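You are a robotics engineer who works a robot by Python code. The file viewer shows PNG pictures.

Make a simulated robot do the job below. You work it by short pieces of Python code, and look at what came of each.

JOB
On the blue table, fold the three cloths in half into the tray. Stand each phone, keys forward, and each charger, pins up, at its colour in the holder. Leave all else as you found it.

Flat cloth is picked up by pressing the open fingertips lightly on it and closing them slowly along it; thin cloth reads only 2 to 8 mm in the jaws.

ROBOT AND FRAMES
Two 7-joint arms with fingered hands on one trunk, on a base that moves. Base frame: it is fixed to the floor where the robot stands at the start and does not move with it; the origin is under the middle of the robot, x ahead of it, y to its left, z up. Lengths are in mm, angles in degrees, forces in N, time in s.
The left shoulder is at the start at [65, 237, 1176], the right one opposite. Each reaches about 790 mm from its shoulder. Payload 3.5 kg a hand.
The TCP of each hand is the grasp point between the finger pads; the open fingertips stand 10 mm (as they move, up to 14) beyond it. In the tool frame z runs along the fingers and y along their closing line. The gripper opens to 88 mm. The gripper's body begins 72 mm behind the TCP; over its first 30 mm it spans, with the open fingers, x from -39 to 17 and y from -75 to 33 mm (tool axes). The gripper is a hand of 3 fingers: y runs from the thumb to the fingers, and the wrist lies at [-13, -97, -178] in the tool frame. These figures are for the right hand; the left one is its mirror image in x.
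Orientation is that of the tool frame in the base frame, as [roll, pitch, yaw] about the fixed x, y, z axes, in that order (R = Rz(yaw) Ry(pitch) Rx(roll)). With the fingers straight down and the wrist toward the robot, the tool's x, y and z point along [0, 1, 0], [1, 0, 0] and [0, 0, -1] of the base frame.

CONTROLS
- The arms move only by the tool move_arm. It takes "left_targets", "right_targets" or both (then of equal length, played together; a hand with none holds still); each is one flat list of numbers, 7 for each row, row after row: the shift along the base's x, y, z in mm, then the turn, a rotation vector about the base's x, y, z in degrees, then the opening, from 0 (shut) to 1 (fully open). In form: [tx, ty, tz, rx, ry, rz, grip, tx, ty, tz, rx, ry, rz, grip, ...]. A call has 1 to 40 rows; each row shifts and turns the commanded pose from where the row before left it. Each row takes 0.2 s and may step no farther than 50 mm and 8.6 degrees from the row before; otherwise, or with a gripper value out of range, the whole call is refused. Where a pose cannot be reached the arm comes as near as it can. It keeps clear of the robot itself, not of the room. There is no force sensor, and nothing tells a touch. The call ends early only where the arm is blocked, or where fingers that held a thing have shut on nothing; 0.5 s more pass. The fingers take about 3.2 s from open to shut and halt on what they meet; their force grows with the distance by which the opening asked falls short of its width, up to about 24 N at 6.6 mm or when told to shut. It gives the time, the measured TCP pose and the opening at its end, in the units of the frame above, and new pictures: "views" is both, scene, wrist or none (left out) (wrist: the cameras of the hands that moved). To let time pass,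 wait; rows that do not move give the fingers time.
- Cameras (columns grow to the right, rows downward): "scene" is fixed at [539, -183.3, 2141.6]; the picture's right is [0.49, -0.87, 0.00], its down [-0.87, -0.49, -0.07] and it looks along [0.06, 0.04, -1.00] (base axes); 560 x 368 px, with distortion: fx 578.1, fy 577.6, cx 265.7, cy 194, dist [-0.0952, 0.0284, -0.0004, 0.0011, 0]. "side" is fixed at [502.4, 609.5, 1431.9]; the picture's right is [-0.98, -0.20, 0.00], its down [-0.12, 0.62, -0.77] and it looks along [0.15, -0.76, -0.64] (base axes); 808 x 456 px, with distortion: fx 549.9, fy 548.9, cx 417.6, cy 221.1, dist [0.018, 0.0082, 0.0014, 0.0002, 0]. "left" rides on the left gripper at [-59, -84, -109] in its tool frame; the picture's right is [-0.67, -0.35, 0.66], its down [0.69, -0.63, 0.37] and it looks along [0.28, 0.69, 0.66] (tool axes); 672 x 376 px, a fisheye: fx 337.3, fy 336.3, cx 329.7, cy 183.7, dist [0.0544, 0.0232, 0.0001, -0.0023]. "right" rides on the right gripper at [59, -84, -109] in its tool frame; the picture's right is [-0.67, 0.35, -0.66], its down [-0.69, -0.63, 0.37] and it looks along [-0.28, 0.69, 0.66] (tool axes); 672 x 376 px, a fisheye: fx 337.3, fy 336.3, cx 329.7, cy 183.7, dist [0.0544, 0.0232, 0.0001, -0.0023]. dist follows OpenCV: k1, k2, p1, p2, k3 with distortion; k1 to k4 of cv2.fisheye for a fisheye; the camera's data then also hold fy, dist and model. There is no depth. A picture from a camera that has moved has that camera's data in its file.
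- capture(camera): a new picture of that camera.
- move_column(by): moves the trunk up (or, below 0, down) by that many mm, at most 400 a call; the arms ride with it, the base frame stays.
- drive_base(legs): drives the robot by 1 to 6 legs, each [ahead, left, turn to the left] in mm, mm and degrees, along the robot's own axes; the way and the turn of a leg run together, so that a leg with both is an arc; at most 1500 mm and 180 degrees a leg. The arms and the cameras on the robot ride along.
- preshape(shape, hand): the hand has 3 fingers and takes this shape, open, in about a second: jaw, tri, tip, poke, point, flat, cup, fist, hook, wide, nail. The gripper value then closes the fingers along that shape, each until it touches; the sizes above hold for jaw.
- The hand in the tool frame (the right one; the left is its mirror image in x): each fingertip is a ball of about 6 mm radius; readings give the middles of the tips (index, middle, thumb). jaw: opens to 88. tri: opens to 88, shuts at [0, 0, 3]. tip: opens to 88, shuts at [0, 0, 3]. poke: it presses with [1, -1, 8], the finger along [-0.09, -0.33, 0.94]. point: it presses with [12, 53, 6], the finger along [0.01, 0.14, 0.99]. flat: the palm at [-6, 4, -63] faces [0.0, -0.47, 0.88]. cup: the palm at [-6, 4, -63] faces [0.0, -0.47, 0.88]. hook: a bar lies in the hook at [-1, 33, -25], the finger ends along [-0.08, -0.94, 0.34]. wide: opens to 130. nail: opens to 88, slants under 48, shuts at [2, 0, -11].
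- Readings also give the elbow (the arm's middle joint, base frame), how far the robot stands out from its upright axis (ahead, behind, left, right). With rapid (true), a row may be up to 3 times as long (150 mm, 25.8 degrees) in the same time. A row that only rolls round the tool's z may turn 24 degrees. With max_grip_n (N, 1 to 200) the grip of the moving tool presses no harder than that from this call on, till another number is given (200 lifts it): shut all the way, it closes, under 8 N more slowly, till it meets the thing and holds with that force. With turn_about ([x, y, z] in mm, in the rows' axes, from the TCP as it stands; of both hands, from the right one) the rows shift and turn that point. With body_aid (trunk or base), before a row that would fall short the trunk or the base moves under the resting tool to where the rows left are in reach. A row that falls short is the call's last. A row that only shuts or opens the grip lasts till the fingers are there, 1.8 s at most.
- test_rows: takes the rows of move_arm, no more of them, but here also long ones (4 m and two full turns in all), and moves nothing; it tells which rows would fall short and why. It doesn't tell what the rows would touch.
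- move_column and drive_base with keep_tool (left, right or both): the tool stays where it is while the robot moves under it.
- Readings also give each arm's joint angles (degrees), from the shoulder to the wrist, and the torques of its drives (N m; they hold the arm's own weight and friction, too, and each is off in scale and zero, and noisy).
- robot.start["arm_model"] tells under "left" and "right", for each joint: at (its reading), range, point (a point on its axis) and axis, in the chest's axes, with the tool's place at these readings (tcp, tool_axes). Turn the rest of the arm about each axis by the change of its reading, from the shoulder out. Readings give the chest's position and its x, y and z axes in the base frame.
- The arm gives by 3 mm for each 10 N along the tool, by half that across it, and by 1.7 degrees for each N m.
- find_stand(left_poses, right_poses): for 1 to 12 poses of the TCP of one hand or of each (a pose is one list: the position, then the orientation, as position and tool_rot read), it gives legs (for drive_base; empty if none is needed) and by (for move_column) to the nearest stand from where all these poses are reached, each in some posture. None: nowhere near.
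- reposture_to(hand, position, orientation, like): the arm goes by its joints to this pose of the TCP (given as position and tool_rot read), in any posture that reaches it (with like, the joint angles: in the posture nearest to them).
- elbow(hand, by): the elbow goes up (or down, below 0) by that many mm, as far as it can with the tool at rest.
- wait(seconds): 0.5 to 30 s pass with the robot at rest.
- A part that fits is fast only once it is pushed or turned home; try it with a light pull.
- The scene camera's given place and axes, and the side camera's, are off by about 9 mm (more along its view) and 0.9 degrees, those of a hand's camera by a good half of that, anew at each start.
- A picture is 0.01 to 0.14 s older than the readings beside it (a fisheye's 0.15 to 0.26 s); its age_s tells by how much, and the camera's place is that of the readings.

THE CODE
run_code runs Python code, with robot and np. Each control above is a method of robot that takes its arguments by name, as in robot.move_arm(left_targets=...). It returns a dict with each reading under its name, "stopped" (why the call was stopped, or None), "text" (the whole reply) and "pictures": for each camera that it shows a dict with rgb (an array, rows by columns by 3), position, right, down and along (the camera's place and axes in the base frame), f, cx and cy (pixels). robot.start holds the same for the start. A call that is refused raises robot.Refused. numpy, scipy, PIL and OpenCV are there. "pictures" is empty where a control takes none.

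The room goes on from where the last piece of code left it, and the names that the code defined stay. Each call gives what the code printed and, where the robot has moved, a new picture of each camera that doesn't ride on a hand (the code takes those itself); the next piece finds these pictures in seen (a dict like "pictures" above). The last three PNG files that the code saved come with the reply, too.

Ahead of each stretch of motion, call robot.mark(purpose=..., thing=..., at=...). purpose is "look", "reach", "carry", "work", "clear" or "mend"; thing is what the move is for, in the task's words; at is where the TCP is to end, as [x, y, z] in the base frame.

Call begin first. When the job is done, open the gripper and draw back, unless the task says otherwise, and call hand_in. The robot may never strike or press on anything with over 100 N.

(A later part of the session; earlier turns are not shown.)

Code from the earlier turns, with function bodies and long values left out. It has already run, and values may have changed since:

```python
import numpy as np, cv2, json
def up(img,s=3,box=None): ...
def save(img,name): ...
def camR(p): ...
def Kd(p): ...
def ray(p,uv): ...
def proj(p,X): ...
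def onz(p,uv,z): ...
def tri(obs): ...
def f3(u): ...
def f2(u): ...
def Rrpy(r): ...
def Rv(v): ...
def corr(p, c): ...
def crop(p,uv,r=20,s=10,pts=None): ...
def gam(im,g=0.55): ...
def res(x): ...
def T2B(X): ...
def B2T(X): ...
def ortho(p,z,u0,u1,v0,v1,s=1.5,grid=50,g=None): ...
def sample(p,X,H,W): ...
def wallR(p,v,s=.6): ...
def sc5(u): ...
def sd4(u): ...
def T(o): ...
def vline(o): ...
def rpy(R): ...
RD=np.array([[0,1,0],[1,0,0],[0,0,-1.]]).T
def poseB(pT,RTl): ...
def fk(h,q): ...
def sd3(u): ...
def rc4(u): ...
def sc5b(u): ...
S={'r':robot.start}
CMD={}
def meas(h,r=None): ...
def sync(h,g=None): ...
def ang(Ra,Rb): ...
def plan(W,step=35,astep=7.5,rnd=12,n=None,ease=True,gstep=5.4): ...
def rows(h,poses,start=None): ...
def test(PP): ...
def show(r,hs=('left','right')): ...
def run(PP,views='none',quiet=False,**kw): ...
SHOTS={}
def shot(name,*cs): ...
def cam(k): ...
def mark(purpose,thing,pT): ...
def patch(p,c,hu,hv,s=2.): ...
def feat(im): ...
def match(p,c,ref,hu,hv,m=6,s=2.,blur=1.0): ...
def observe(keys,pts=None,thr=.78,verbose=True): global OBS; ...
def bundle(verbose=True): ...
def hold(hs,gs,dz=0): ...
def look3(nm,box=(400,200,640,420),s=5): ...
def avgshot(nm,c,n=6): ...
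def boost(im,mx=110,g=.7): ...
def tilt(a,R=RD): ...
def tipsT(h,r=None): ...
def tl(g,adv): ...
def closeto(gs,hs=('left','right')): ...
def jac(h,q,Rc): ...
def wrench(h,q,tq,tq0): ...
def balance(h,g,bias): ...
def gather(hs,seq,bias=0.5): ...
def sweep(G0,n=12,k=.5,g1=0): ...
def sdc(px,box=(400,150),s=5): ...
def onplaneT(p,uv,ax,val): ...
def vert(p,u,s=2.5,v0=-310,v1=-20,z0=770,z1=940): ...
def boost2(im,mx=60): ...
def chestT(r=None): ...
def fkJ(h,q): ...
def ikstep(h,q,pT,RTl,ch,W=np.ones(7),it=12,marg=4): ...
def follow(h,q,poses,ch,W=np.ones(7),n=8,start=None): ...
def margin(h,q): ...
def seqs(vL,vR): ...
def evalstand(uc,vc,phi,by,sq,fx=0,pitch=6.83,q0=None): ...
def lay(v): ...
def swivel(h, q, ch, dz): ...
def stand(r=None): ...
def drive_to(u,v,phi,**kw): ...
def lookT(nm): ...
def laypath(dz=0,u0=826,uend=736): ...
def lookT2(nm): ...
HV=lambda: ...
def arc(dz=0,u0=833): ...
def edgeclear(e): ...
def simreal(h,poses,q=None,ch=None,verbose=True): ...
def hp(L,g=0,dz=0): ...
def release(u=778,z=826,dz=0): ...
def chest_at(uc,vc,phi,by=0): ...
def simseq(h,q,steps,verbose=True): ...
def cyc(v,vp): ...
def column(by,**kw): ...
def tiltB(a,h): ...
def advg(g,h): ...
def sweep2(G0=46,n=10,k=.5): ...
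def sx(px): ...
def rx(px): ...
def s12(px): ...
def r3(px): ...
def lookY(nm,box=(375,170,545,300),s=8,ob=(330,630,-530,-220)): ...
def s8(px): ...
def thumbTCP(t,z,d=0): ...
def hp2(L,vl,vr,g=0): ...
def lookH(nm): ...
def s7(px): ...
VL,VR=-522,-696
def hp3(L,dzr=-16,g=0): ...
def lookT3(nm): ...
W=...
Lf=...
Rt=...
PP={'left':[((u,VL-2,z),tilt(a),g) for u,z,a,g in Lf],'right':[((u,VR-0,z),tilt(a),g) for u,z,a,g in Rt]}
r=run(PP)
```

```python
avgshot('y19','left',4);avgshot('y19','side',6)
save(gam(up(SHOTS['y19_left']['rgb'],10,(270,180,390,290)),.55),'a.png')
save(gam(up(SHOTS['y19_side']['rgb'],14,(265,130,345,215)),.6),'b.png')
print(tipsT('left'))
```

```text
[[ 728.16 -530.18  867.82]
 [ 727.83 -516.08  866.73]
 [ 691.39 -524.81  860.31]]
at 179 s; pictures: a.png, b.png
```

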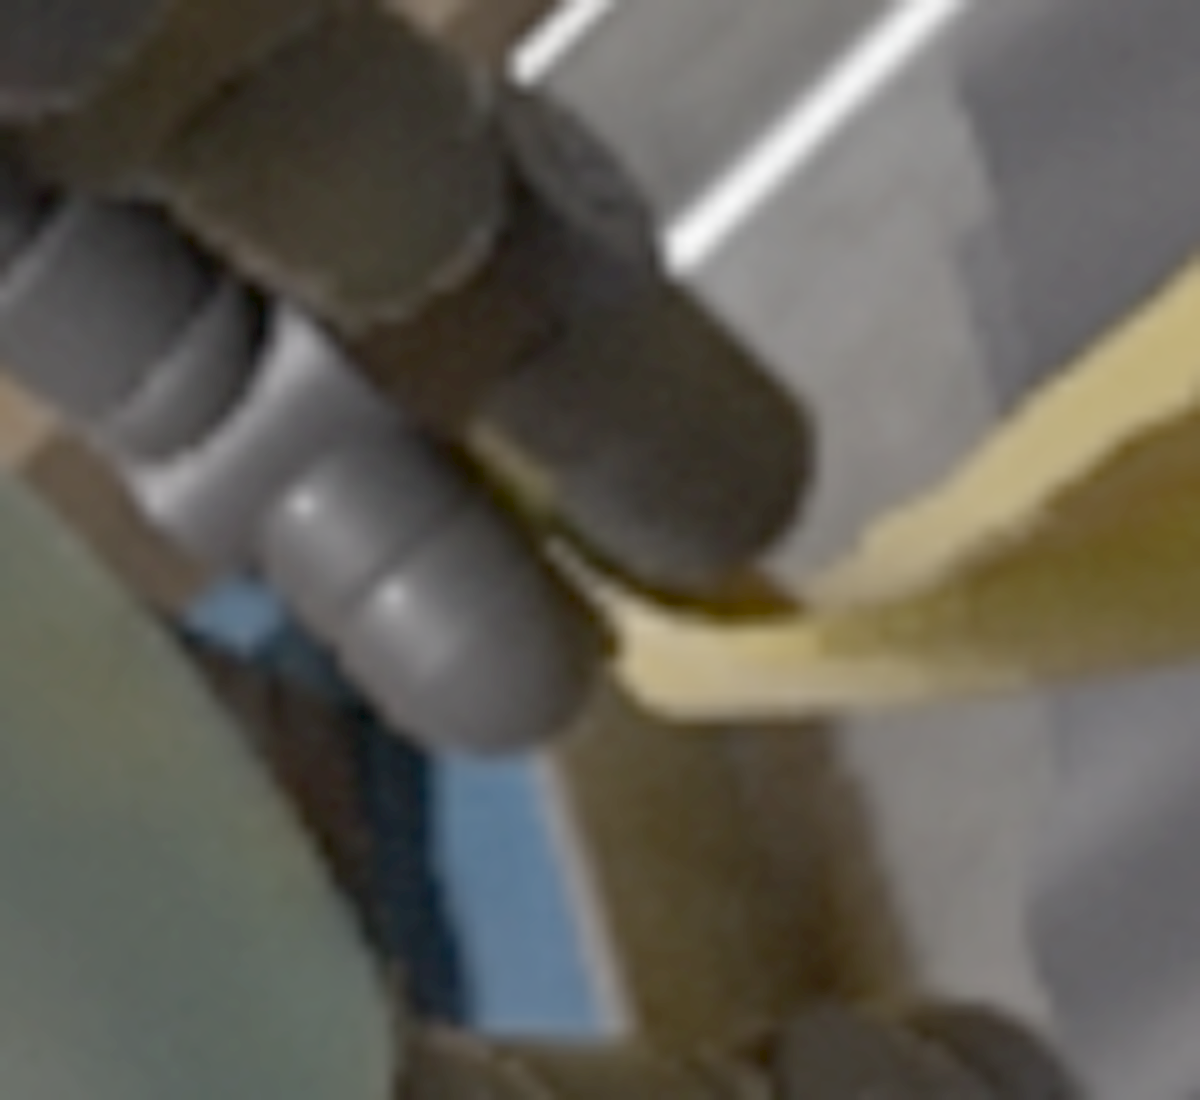

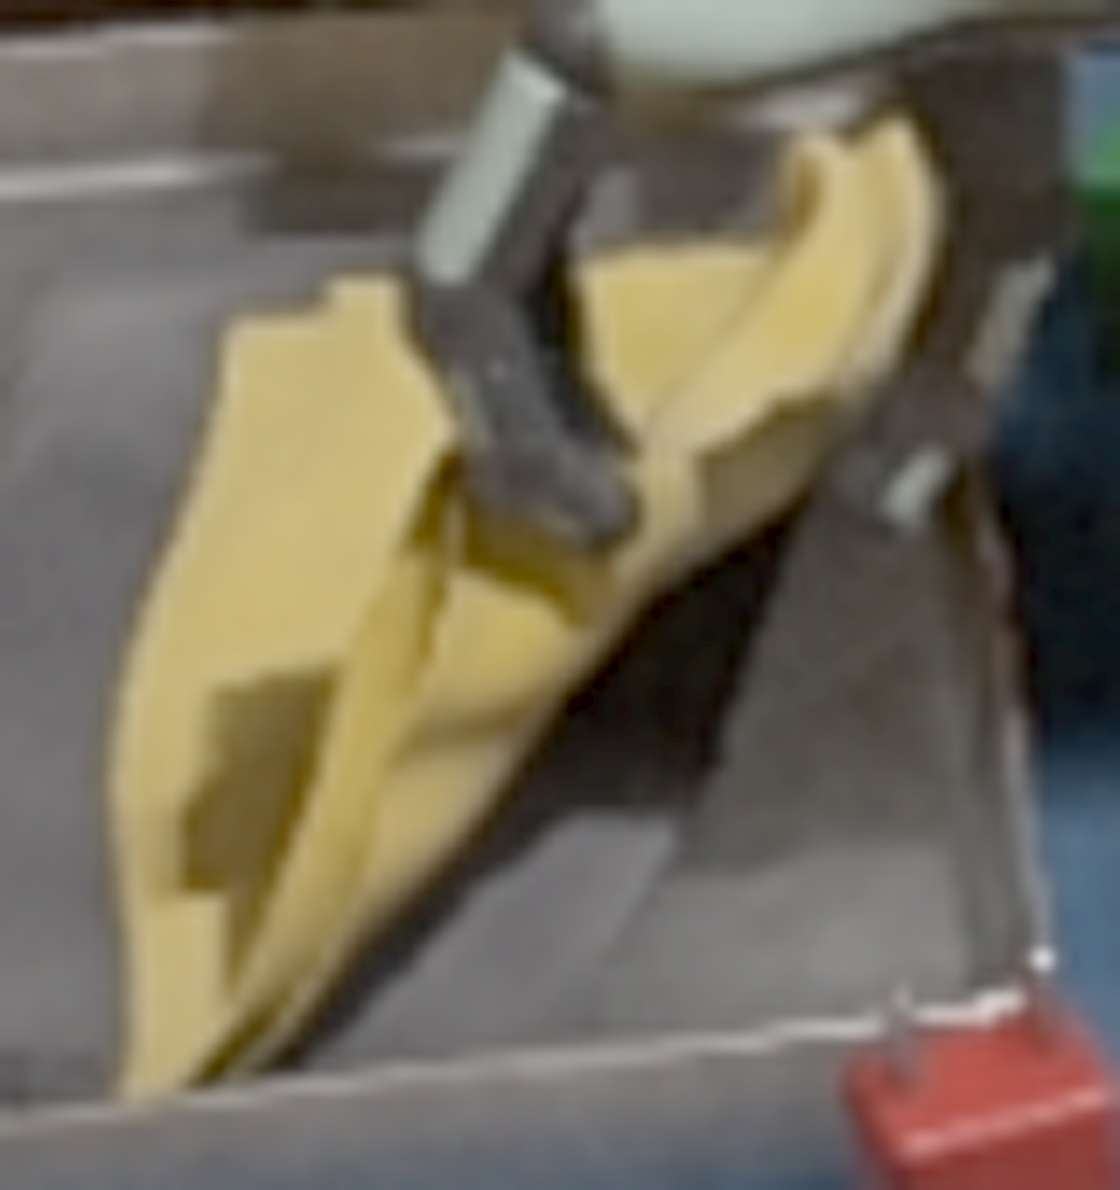

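```python
mark('mend','yellow cloth',(698,-524,846))
PP=plan({'left':[((698,-522,846),tilt(2),24)]},step=10)
r=run(PP)
r=robot.preshape(shape='tip',hand='left');S['r']=r;CMD['left']=(CMD['left'][0],CMD['left'][1],88);show(r,['left'])
lookT3('y20')
```

```text
left at [ 698.7  -522.72  845.7 ] err [ 0.7  -0.72 -0.3 ] rot [0.1 0.2 0.2] open 23.2 elbow [ 480.72 -255.29  945.  ] q [89.4, -1.1, -30.3, 54.2, 42.7, -115.6, 100.9]
   tips [[-5.1, 18.1, 2.4], [9.0, 17.6, 3.4], [0.4, -19.4, 2.1]] tq [18.78, 4.88, 2.54, 5.28, -0.23, -0.14, 0.06]
t 180.4 chest [ 134.58 -281.   1034.2 ] travel [-121.0, 333.0]
left at [ 699.02 -522.75  846.1 ] err [ 1.02 -0.75  0.1 ] rot [0.1 0.1 0.2] open 78.0 elbow [ 480.72 -255.29  945.  ] q [89.4, -1.1, -30.3, 54.2, 42.6, -115.6, 100.8]
   tips [[-1.0, 48.7, 2.9], [6.9, -3.1, -36.5], [0.4, -49.2, 2.2]] tq [18.96, 4.11, 2.75, 5.06, -0.32, 0.0, 0.05]
t 181.3 chest [ 134.6  -281.23 1034.2 ] travel [-121.0, 333.0]
at 181 s; pictures: scene, side, c.png, a.png, b.png
```

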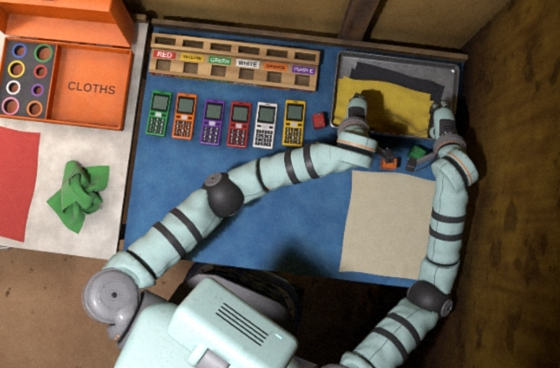

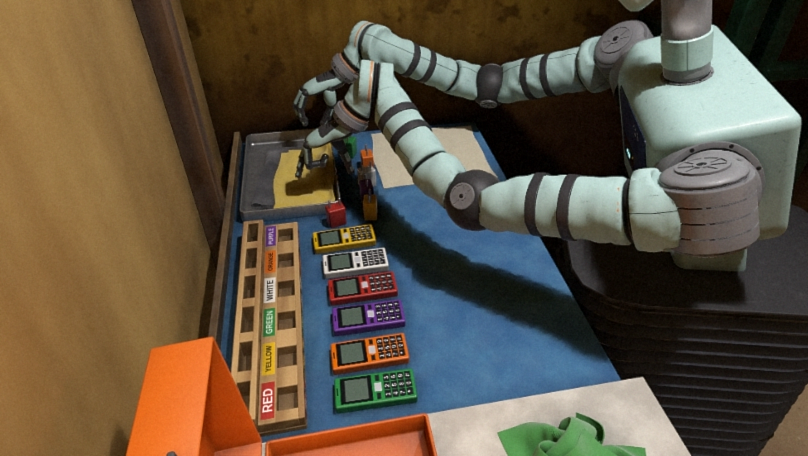

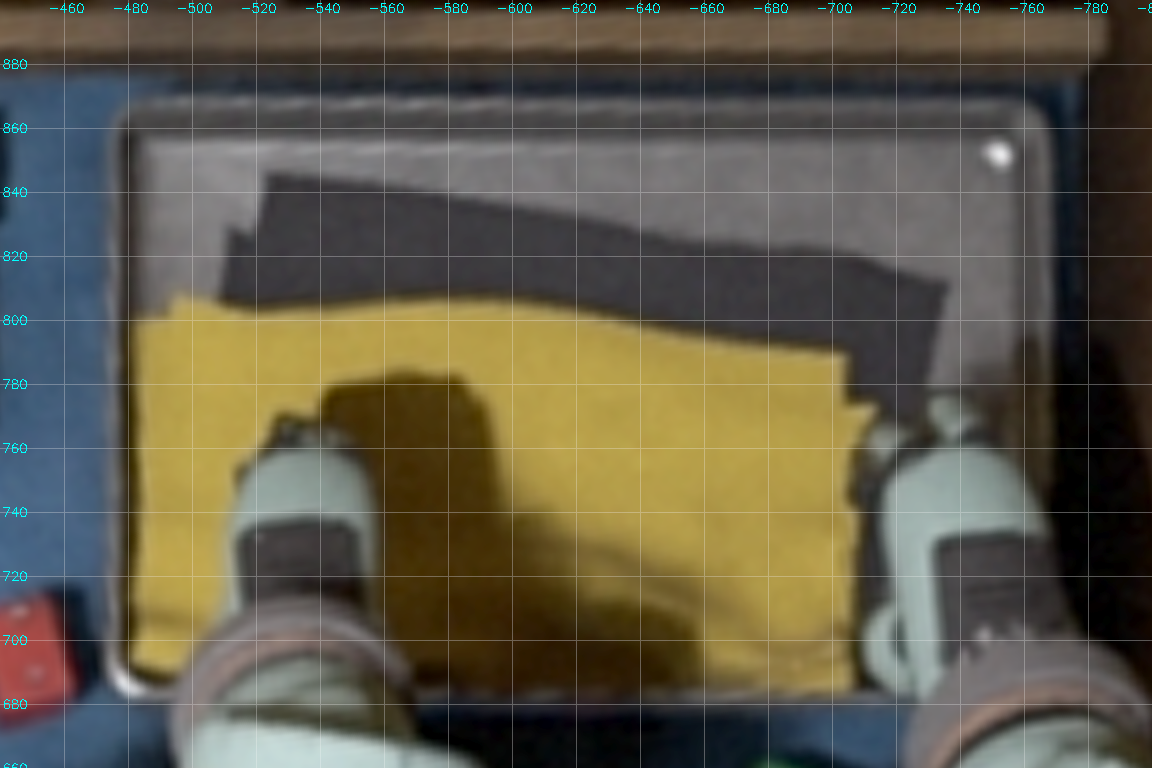

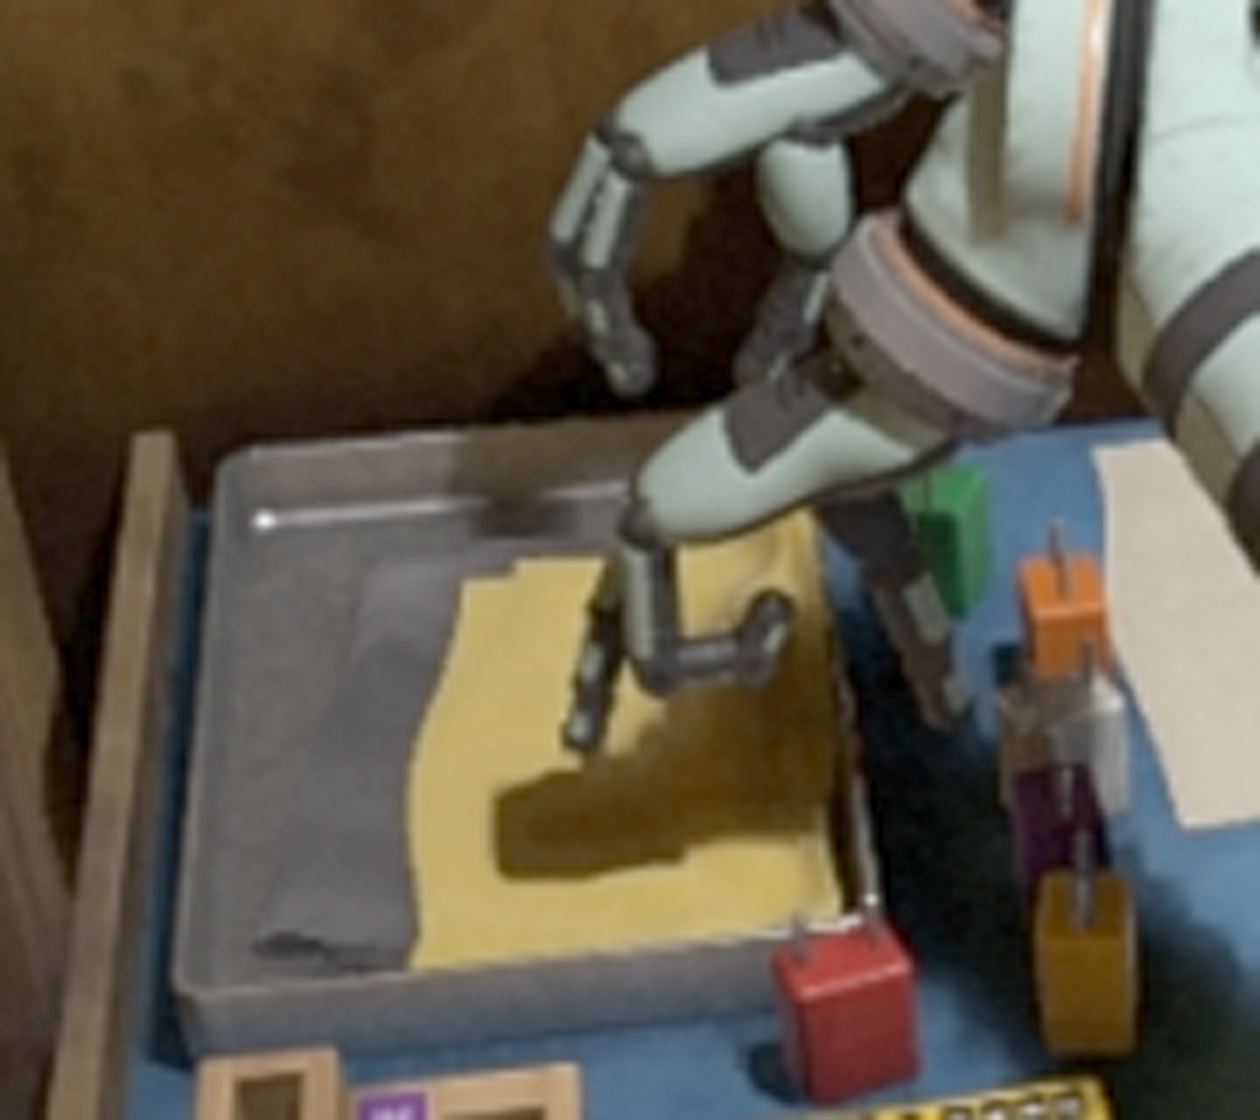

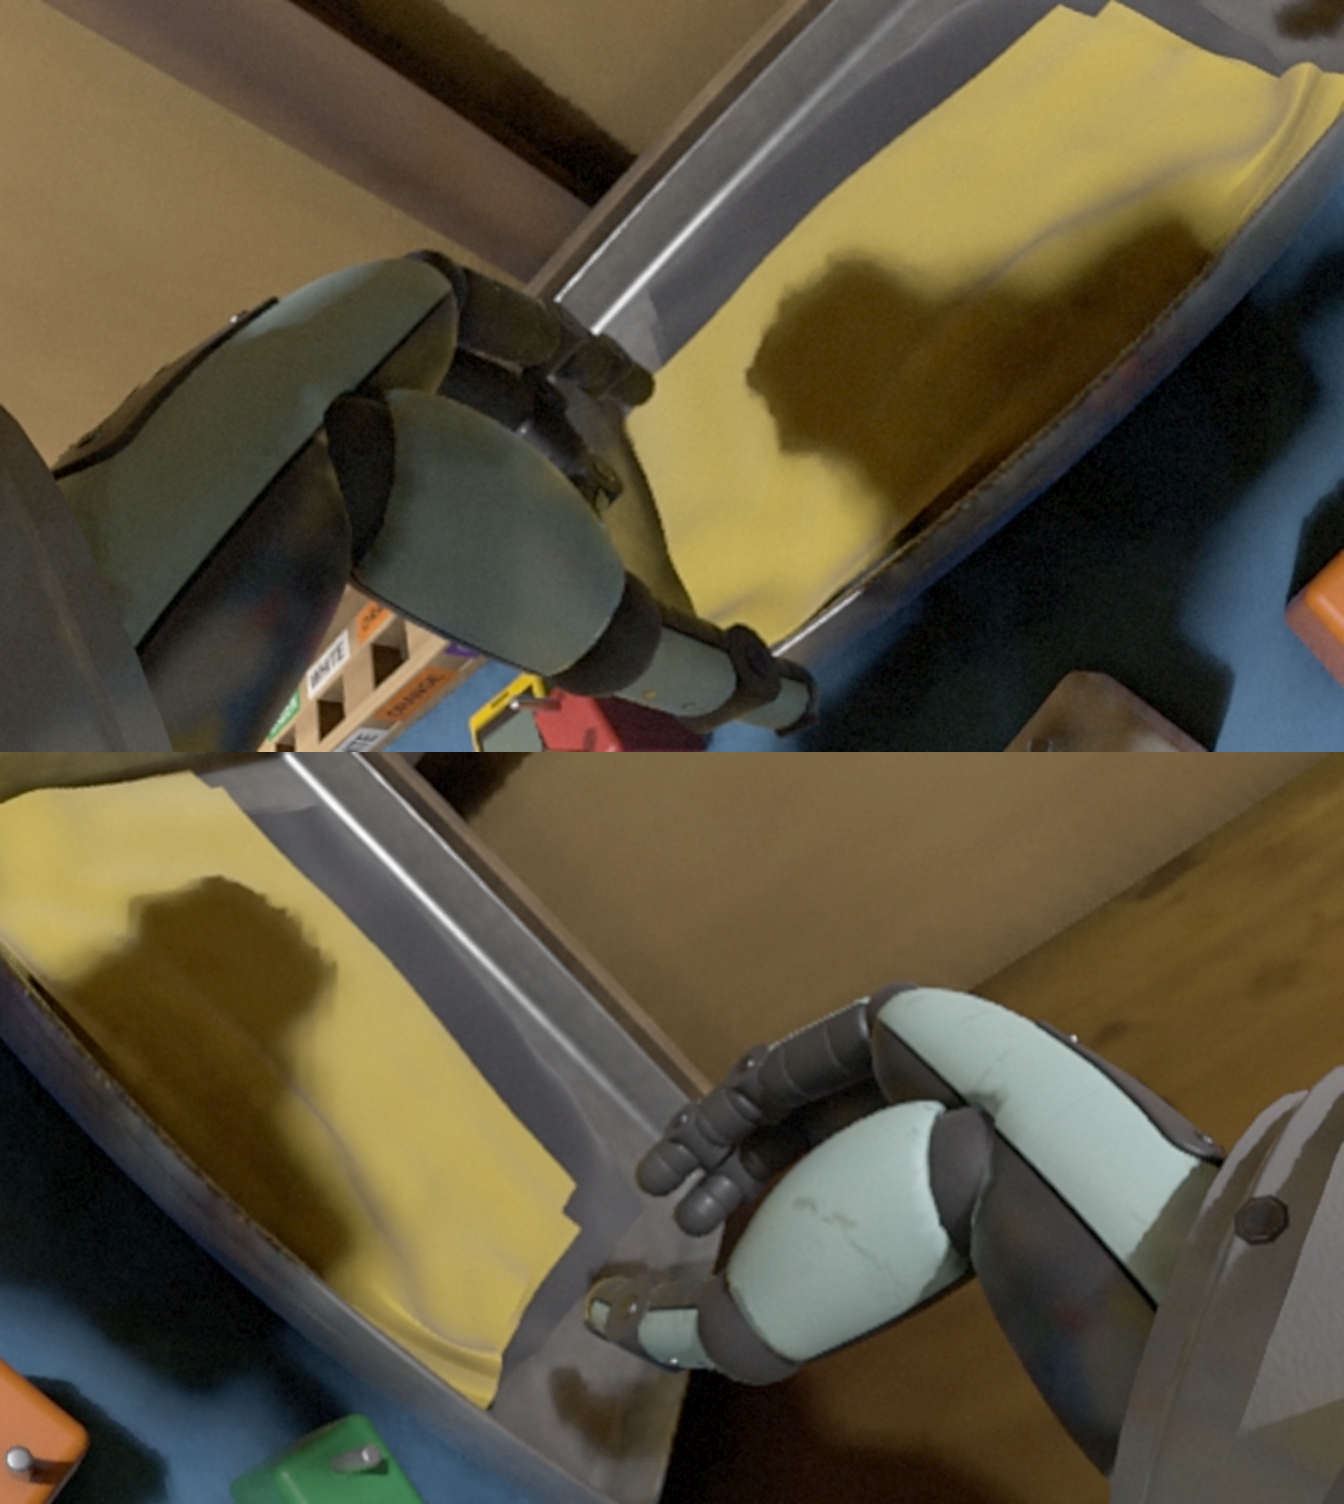

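```python
st=stand();print(st)
for by in (0,-50,-90):
  print('--- by',by)
  K=(st[0],st[1],st[2],by);LO=(st[0],st[1],st[2],-128)
  for h,v,yw in (('left',-558,-1),('right',-722,-4)):
    p=CMD[h][0];R=CMD[h][1];B=Rv([0,0,yw])
    seq=[(K,(p+[0,0,128+by],R,0)),(K,((560,v+10,900),B@tilt(8))),(K,((470,v,796),B@tilt(8))),(K,((480,v,789),B@tilt(0))),(K,((455,v,789),B@tilt(-1))),(K,((500,v+15,930),B@tilt(15))),(K,((740,(-462 if h=='left' else -626),960),tilt(32)))]
    simseq(h,S['r'][h+'_joint angles'],[(LO,None)]+seq)
```

```text
(np.float64(73.63675967964868), np.float64(-265.26478775721756), -16.9)
--- by 0
   l [ 696. -524.  849.] e 0 d 549 m 22 el [ 482. -259.  944.] edge 163 q [  89.   -1.  -30.   54.   43. -116.  101.]
   l [ 698. -522.  974.] e 4 d 589 m 15 el [ 413. -280. 1157.] edge 376 q [ 96.  -7. -43.  17.  47. -83.  86.]
   l [ 560. -548.  900.] e 0 d 542 m 14 el [ 397. -250. 1043.] edge 262 q [  72.   -9.  -52.   58.   40. -112.  117.]
   l [ 470. -558.  796.] e 0 d 552 m 6 el [ 345. -259.  998.] edge 217 q [  62.  -17.  -65.   53.   32. -108.  129.]
   l [ 480. -558.  789.] e 0 d 559 m 7 el [ 352. -261. 1007.] edge 226 q [  64.  -16.  -60.   49.   37. -103.  122.]
   l [ 455. -558.  789.] e 0 d 552 m 6 el [ 343. -258.  996.] edge 215 q [  61.  -17.  -60.   53.   37. -107.  124.]
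   l [ 500. -543.  930.] e 0 d 506 m 10 el [ 369. -249. 1009.] edge 228 q [  64.  -13.  -52.   73.   35. -132.  127.]
   l [ 740. -462.  960.] e 0 d 543 m 36 el [ 471. -180. 1097.] edge 316 q [ 82.  13. -71.  57.  31. -90. 118.]
   r [ 707. -698.  867.] e 0 d 492 m 62 el [ 313. -719.  902.] edge 122 q [ 66.  39. -13.  78.  66. -83.  30.]
   r [ 709. -696.  992.] e 0 d 548 m 53 el [ 301. -674. 1075.] edge 295 q [ 67.  31. -17.  55.  63. -70.  16.]
   r [ 560. -712.  900.] e 0 d 445 m 51 el [ 164. -723.  979.] edge 259 q [ 35.  41. -12.  93.  62. -79.  32.]
   r [ 470. -722.  796.] e 0 d 422 m 44 el [  63. -704.  935.] edge 308 q [ 14.  39.  -8. 100.  55. -64.  21.]
   r [ 480. -722.  789.] e 0 d 442 m 50 el [  96. -715.  948.] edge 288 q [ 21.  41. -12.  94.  59. -72.  26.]
   r [ 455. -722.  789.] e 0 d 426 m 45 el [  74. -720.  949.] edge 306 q [ 17.  43. -11.  99.  60. -73.  27.]
   r [ 500. -707.  930.] e 0 d 376 m 32 el [  96. -733.  966.] edge 298 q [ 22.  45.  -4. 112.  61. -78.  35.]
   r [ 740. -626.  960.] e 0 d 527 m 45 el [ 281. -639. 1005.] edge 229 q [ 55.  22. -15.  64.  39. -43.  16.]
--- by -50
   l [ 696. -524.  849.] e 0 d 549 m 22 el [ 482. -259.  944.] edge 163 q [  89.   -1.  -30.   54.   43. -116.  101.]
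   l [ 698. -522.  924.] e 0 d 578 m 20 el [ 446. -265. 1073.] edge 292 q [ 92.  -3. -36.  34.  43. -97.  92.]
   l [ 560. -548.  900.] e 0 d 520 m 11 el [ 400. -262.  976.] edge 195 q [  72.  -12.  -39.   67.   36. -127.  115.]
   l [ 470. -558.  796.] e 0 d 523 m 6 el [ 349. -258.  926.] edge 145 q [  59.  -17.  -54.   66.   29. -124.  126.]
   l [ 480. -558.  789.] e 0 d 530 m 6 el [ 357. -260.  933.] edge 152 q [  61.  -17.  -48.   63.   34. -120.  121.]
   l [ 455. -558.  789.] e 0 d 523 m 6 el [ 354. -259.  930.] edge 149 q [  61.  -17.  -52.   66.   39. -125.  127.]
   l [ 500. -543.  930.] e 0 d 487 m 6 el [ 371. -268.  954.] edge 173 q [  67.  -17.  -43.   80.   36. -145.  126.]
   l [ 740. -462.  960.] e 0 d 516 m 40 el [ 499. -169. 1052.] edge 271 q [  85.   17.  -63.   69.   36. -101.  116.]
   r [ 707. -698.  867.] e 0 d 492 m 62 el [ 313. -719.  902.] edge 122 q [ 66.  39. -13.  78.  66. -83.  30.]
   r [ 709. -696.  942.] e 0 d 529 m 57 el [ 305. -690. 1006.] edge 226 q [ 66.  34. -16.  64.  64. -75.  21.]
   r [ 560. -712.  900.] e 0 d 416 m 42 el [ 179. -746.  944.] edge 222 q [ 39.  46.  -9. 102.  69. -88.  40.]
   r [ 470. -722.  796.] e 0 d 382 m 33 el [  70. -721.  889.] edge 282 q [ 15.  42.  -1. 111.  60. -75.  28.]
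   r [ 480. -722.  789.] e 0 d 403 m 39 el [ 102. -736.  906.] edge 260 q [ 22.  45.  -7. 105.  66. -83.  34.]
   r [ 455. -722.  789.] e 0 d 387 m 35 el [  80. -740.  908.] edge 281 q [ 18.  47.  -6. 109.  67. -84.  35.]
   r [ 500. -707.  930.] e 0 d 348 m 25 el [ 115. -757.  934.] edge 264 q [ 27.  50.   1. 119.  70. -87.  44.]
   r [ 740. -626.  960.] e 0 d 499 m 48 el [ 296. -657.  955.] edge 177 q [ 59.  25. -13.  76.  41. -56.  24.]
--- by -90
   l [ 696. -524.  849.] e 0 d 549 m 22 el [ 482. -259.  944.] edge 163 q [  89.   -1.  -30.   54.   43. -116.  101.]
   l [ 698. -522.  884.] e 0 d 563 m 22 el [ 468. -257. 1004.] edge 223 q [  90.   -1.  -33.   46.   43. -107.   97.]
   l [ 560. -548.  900.] e 0 d 505 m 8 el [ 403. -280.  932.] edge 151 q [  75.  -15.  -32.   73.   36. -139.  116.]
   l [ 470. -558.  796.] e 0 d 502 m 4 el [ 356. -268.  878.] edge 97 q [  61.  -19.  -49.   75.   31. -136.  128.]
   l [ 480. -558.  789.] e 0 d 509 m 4 el [ 362. -269.  884.] edge 103 q [  62.  -19.  -43.   72.   36. -134.  124.]
   l [ 455. -558.  789.] e 0 d 503 m 4 el [ 358. -270.  882.] edge 101 q [  62.  -19.  -47.   74.   42. -140.  131.]
   l [ 500. -543.  930.] e 3 d 474 m 4 el [ 380. -287.  918.] edge 137 q [  72.  -19.  -39.   84.   43. -159.  131.]
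   l [ 740. -462.  960.] e 0 d 497 m 45 el [ 525. -166. 1031.] edge 250 q [  92.   22.  -62.   77.   44. -110.  118.]
   r [ 707. -698.  867.] e 0 d 492 m 62 el [ 313. -719.  902.] edge 122 q [ 66.  39. -13.  78.  66. -83.  30.]
   r [ 709. -696.  902.] e 0 d 511 m 59 el [ 310. -704.  951.] edge 171 q [ 66.  36. -14.  71.  65. -79.  26.]
   r [ 560. -712.  900.] e 0 d 394 m 37 el [ 194. -766.  920.] edge 195 q [ 44.  51.  -6. 107.  76. -96.  47.]
   r [ 470. -722.  796.] e 0 d 350 m 25 el [  81. -735.  853.] edge 259 q [ 17.  45.   4. 119.  66. -84.  35.]
   r [ 480. -722.  789.] e 0 d 372 m 31 el [ 111. -754.  875.] edge 238 q [ 24.  49.  -3. 113.  72. -91.  41.]
   r [ 455. -722.  789.] e 0 d 356 m 27 el [  89. -758.  879.] edge 260 q [ 20.  51.  -0. 117.  74. -91.  42.]
   r [ 500. -707.  930.] e 0 d 328 m 20 el [ 133. -779.  914.] edge 238 q [ 31.  55.   5. 124.  78. -94.  51.]
   r [ 740. -626.  960.] e 0 d 477 m 51 el [ 314. -673.  920.] edge 140 q [ 63.  28. -12.  83.  45. -65.  30.]
at 181 s; pictures: none, as the robot has not moved
```

```python
mark('reach','white cloth',(470,-558,788))
r=column(128)
r=robot.preshape(shape='jaw',hand='left');S['r']=r;sync('left',88);sync('right',24)
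BASE={h:Rv([0,0,-1])@RD for h in CMD}
W={'left':[((600,-535,915),tiltB(4,'left'),72),((500,-553,850),tiltB(2,'left'),56),((470,-558,808),tiltB(1.2,'left'),52)],
   'right':[((680,-685,985),tilt(14),34),((655,-672,970),tilt(17),46),((640,-665,960),tilt(18),52)]}
for h in W: simreal(h,W[h])
PP=plan(W,step=[38,34,22]);test(PP)
```

```text
column None [  83.73 -266.02 1173.1 ] [(array([ 697.48, -523.3 ,  992.4 ]), array([ 406.37, -282.72, 1164.  ])), (array([ 710.98, -696.53,  988.7 ]), array([ 297.37, -672.88, 1076.  ]))]
   l [ 600 -535  915] e 0 d 553 m 5 el [ 367. -266. 1034.] edge 253 q [  67.  -18.  -21.   52.   12. -104.   93.]
   l [ 500 -553  850] e 0 d 543 m 4 el [ 344. -257. 1001.] edge 220 q [  59.  -19.  -44.   57.   26. -112.  114.]
   l [ 470 -558  808] e 0 d 551 m 4 el [ 338. -258.  998.] edge 217 q [  59.  -19.  -54.   53.   30. -108.  120.]
   r [ 680 -685  985] e 0 d 514 m 57 el [ 270. -690. 1045.] edge 271 q [ 58.  34. -17.  70.  62. -72.  23.]
   r [ 655 -672  970] e 0 d 483 m 58 el [ 240. -697. 1015.] edge 251 q [ 50.  35. -16.  81.  58. -71.  27.]
   r [ 640 -665  960] e 0 d 467 m 58 el [ 224. -698. 1000.] edge 244 q [ 46.  35. -15.  86.  56. -70.  29.]
TEST 11 rows: ['every row is in reach']
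at 185 s; pictures: scene, side
```

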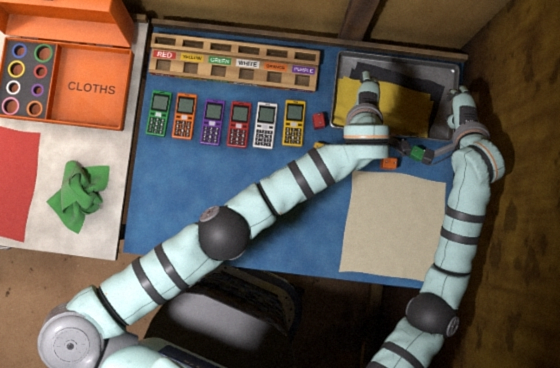

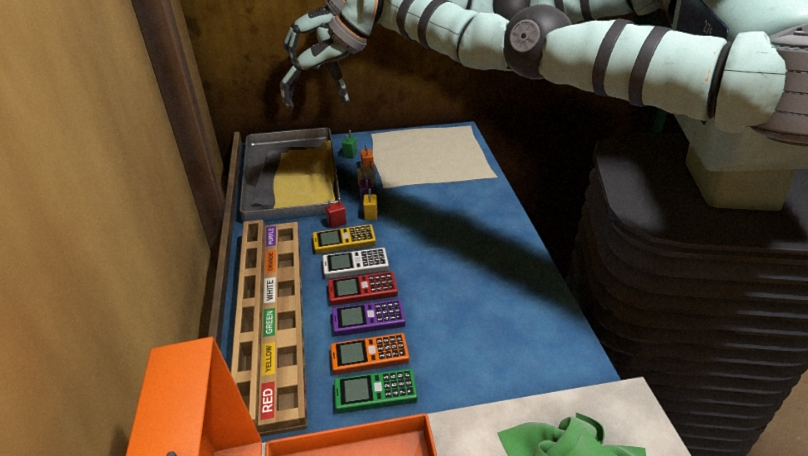

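```python
W={'left':W['left']+[((470,-558,787.6),tiltB(1.2,'left'),52)]}
PP=plan(W,step=[38,34,24,8])
r=run(PP)
shot('w0','scene','side','left')
save(gam(ortho(cam('w0_scene'),781,330,640,-790,-480,3,20),.9),'a.png')
save(gam(up(SHOTS['w0_left']['rgb'],2),.8),'b.png')
```

```text
left at [ 468.17 -555.82  791.1 ] err [-1.83  2.18  3.5 ] rot [-0.2 -0.1 -0.2] open 54.0 elbow [ 382.32 -265.07 1055.  ] q [77.3, -12.2, -84.6, 52.4, 62.3, -99.2, 136.7]
   tips [[-4.5, 31.8, 4.4], [8.7, 31.1, 4.8], [0.0, -31.0, 3.0]] tq [11.6, 1.77, 2.35, 2.0, 0.38, 0.16, -0.05]
t 189.9 chest [  82.11 -265.23 1173.4 ] travel [-249.0, 205.0]
at 190 s; pictures: scene, side, a.png, b.png
```

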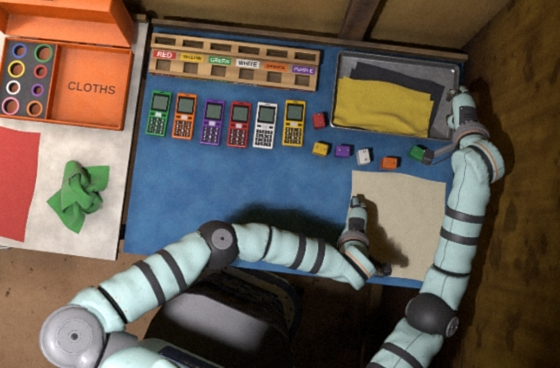

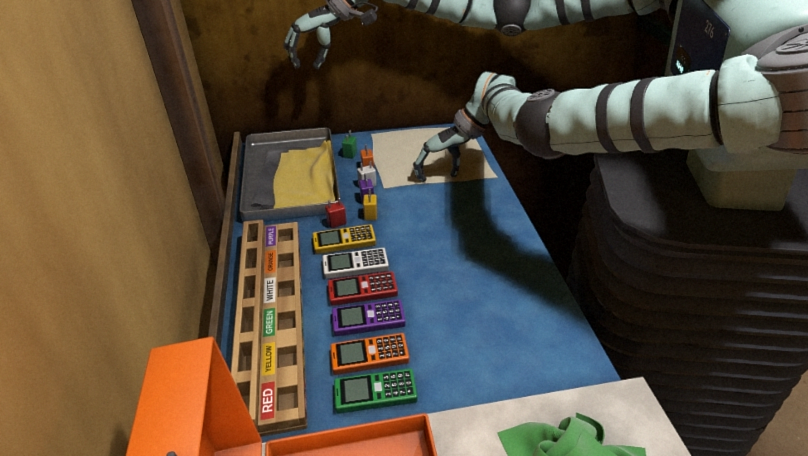

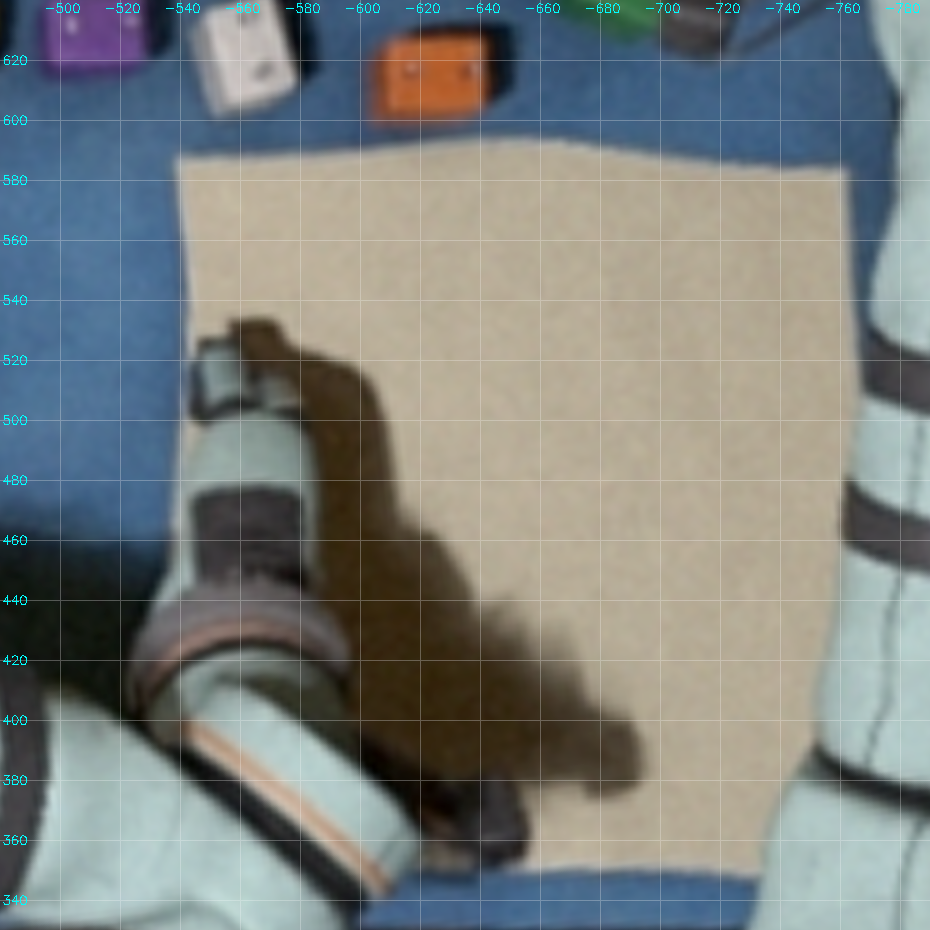

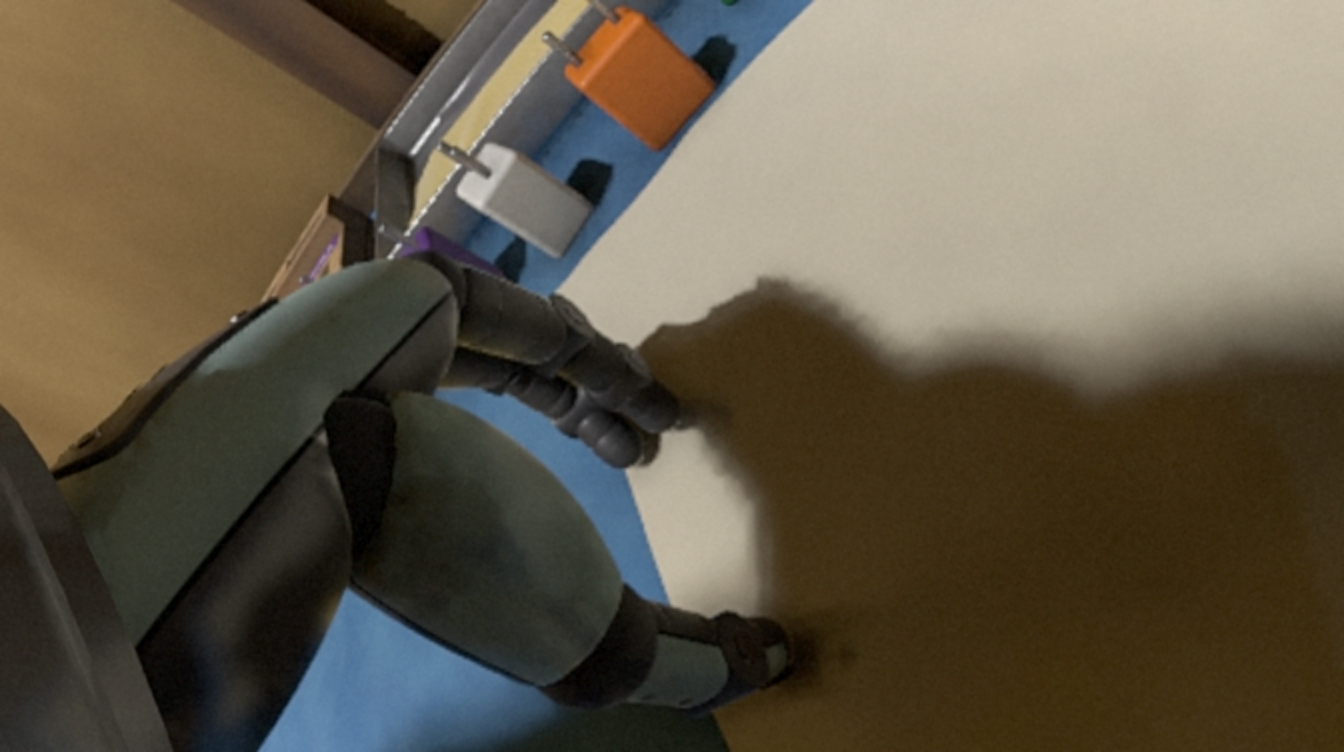

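```python
mark('work','white cloth',(464,-408,788))
W={'left':[((467,-505,787.8),tiltB(1.2,'left'),52),((465,-440,787.8),tiltB(1.2,'left'),52),((464,-408,787.8),tiltB(1.2,'left'),52)],
   'right':[((610,-655,935),tilt(10),42),((505,-607,862),tilt(8),52),((464,-588,818),tiltB(8,'right'),52)]}
for h in W: simreal(h,W[h])
PP=plan(W,step=[26,26,18]);print(len(PP['left']))
r=run(PP)
lookY('w1',box=(365,135,545,275),s=7,ob=(325,630,-660,-350))
```

```text
l [ 467. -505.  788.] e 0 d 513 m 22 el [ 419. -219. 1043.] edge 262 q [  73.   -1.  -86.   71.   64. -107.  145.]
   l [ 465. -440.  788.] e 0 d 458 m 19 el [ 449. -161. 1036.] edge 255 q [  70.   11.  -87.   89.   65. -115.  153.]
   l [ 464. -408.  788.] e 0 d 432 m 17 el [ 459. -132. 1035.] edge 254 q [  68.   16.  -88.   97.   65. -117.  155.]
   r [ 610 -655  935] e 0 d 458 m 55 el [ 214. -702.  999.] edge 247 q [ 44.  36. -17.  89.  60. -79.  34.]
   r [ 505 -607  862] e 0 d 377 m 32 el [ 119. -693.  940.] edge 264 q [ 24.  36. -18. 112.  51. -81.  43.]
   r [ 464 -588  818] e 0 d 359 m 28 el [  72. -671.  917.] edge 291 q [ 14.  33. -20. 116.  42. -77.  42.]
15
clock: 191.3
left_position: [640.9, -319.5, 791.4]
left_tool_rot: [178.7, 0.3, 111.7]
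left_opening: 54.4
left_shape: jaw
left_fingertips: [[-5.1, 30.4, 3.4], [8.9, 32.1, 2.9], [3.3, -36.2, 1.9]]
left_joint angles: [76.1, -8.6, -84.6, 59.1, 62.7, -102.7, 139.9]
left_joint torques: [13.65, 0.6, 4.26, 2.69, -0.45, -0.39, 0.08]
left_elbow: [462.0, -78.0, 1051.0]
right_position: [893.9, -368.6, 975.7]
right_tool_rot: [168.7, 0.3, 112.8]
right_opening: 30.6
right_shape: jaw
right_fingertips: [[4.8, 21.4, 4.5], [-8.7, 21.8, 3.6], [-0.2, -23.4, 1.2]]
right_joint angles: [59.2, 33.5, -17.4, 67.4, 62.9, -74.0, 22.7]
right_joint torques: [14.5, 5.73, 3.68, 3.78, 0.1, 0.52, 0.1]
right_elbow: [518.0, -526.0, 1051.0]
left joints allow a turn about the tool's z of: [80.0, -10.0]
right joints allow a turn about the tool's z of: [100.0, -50.0]
trunk travel left (down, up): [-250.0, 205.0]
robot x, y, heading: [170.3, -216.2, 5.8]
stands out: [750.0, 260.0, 320.0, 420.0]
chest position: [179.0, -213.2, 1173.2]
chest axes: [[0.9882, 0.1006, -0.1159], [-0.1011, 0.9949, 0.0015], [0.1154, 0.0103, 0.9933]]
stopped in row 3 (left hand): the held thing left the tool; the commanded pose is now the measured one
STOPPED stopped in row 3 (left hand): the held thing left the tool; the commanded pose is now the measured one
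left at [ 467.96 -542.08  791.4 ] err [   3.96 -134.08    3.6 ] rot [-0.3  -0.09  0.  ] open 54.4 elbow [ 396.11 -250.25 1051.  ] q [76.1, -8.6, -84.6, 59.1, 62.7, -102.7, 139.9]
   tips [[-5.1, 30.4, 3.4], [8.9, 32.1, 2.9], [3.3, -36.2, 1.9]] tq [13.65, 0.6, 4.26, 2.69, -0.45, -0.39, 0.08]
right at [ 682.41 -685.01  975.7 ] err [218.41 -97.01 157.7 ] rot [-0.33 -3.3   1.11] open 30.6 elbow [ 274.89 -685.15 1051.  ] q [59.2, 33.5, -17.4, 67.4, 62.9, -74.0, 22.7]
   tips [[4.8, 21.4, 4.5], [-8.7, 21.8, 3.6], [-0.2, -23.4, 1.2]] tq [14.5, 5.73, 3.68, 3.78, 0.1, 0.52, 0.1]
t 191.3 chest [  82.86 -265.76 1173.2 ] travel [-250.0, 205.0]
at 191 s; pictures: scene, side, a.png, b.png, c.png
```

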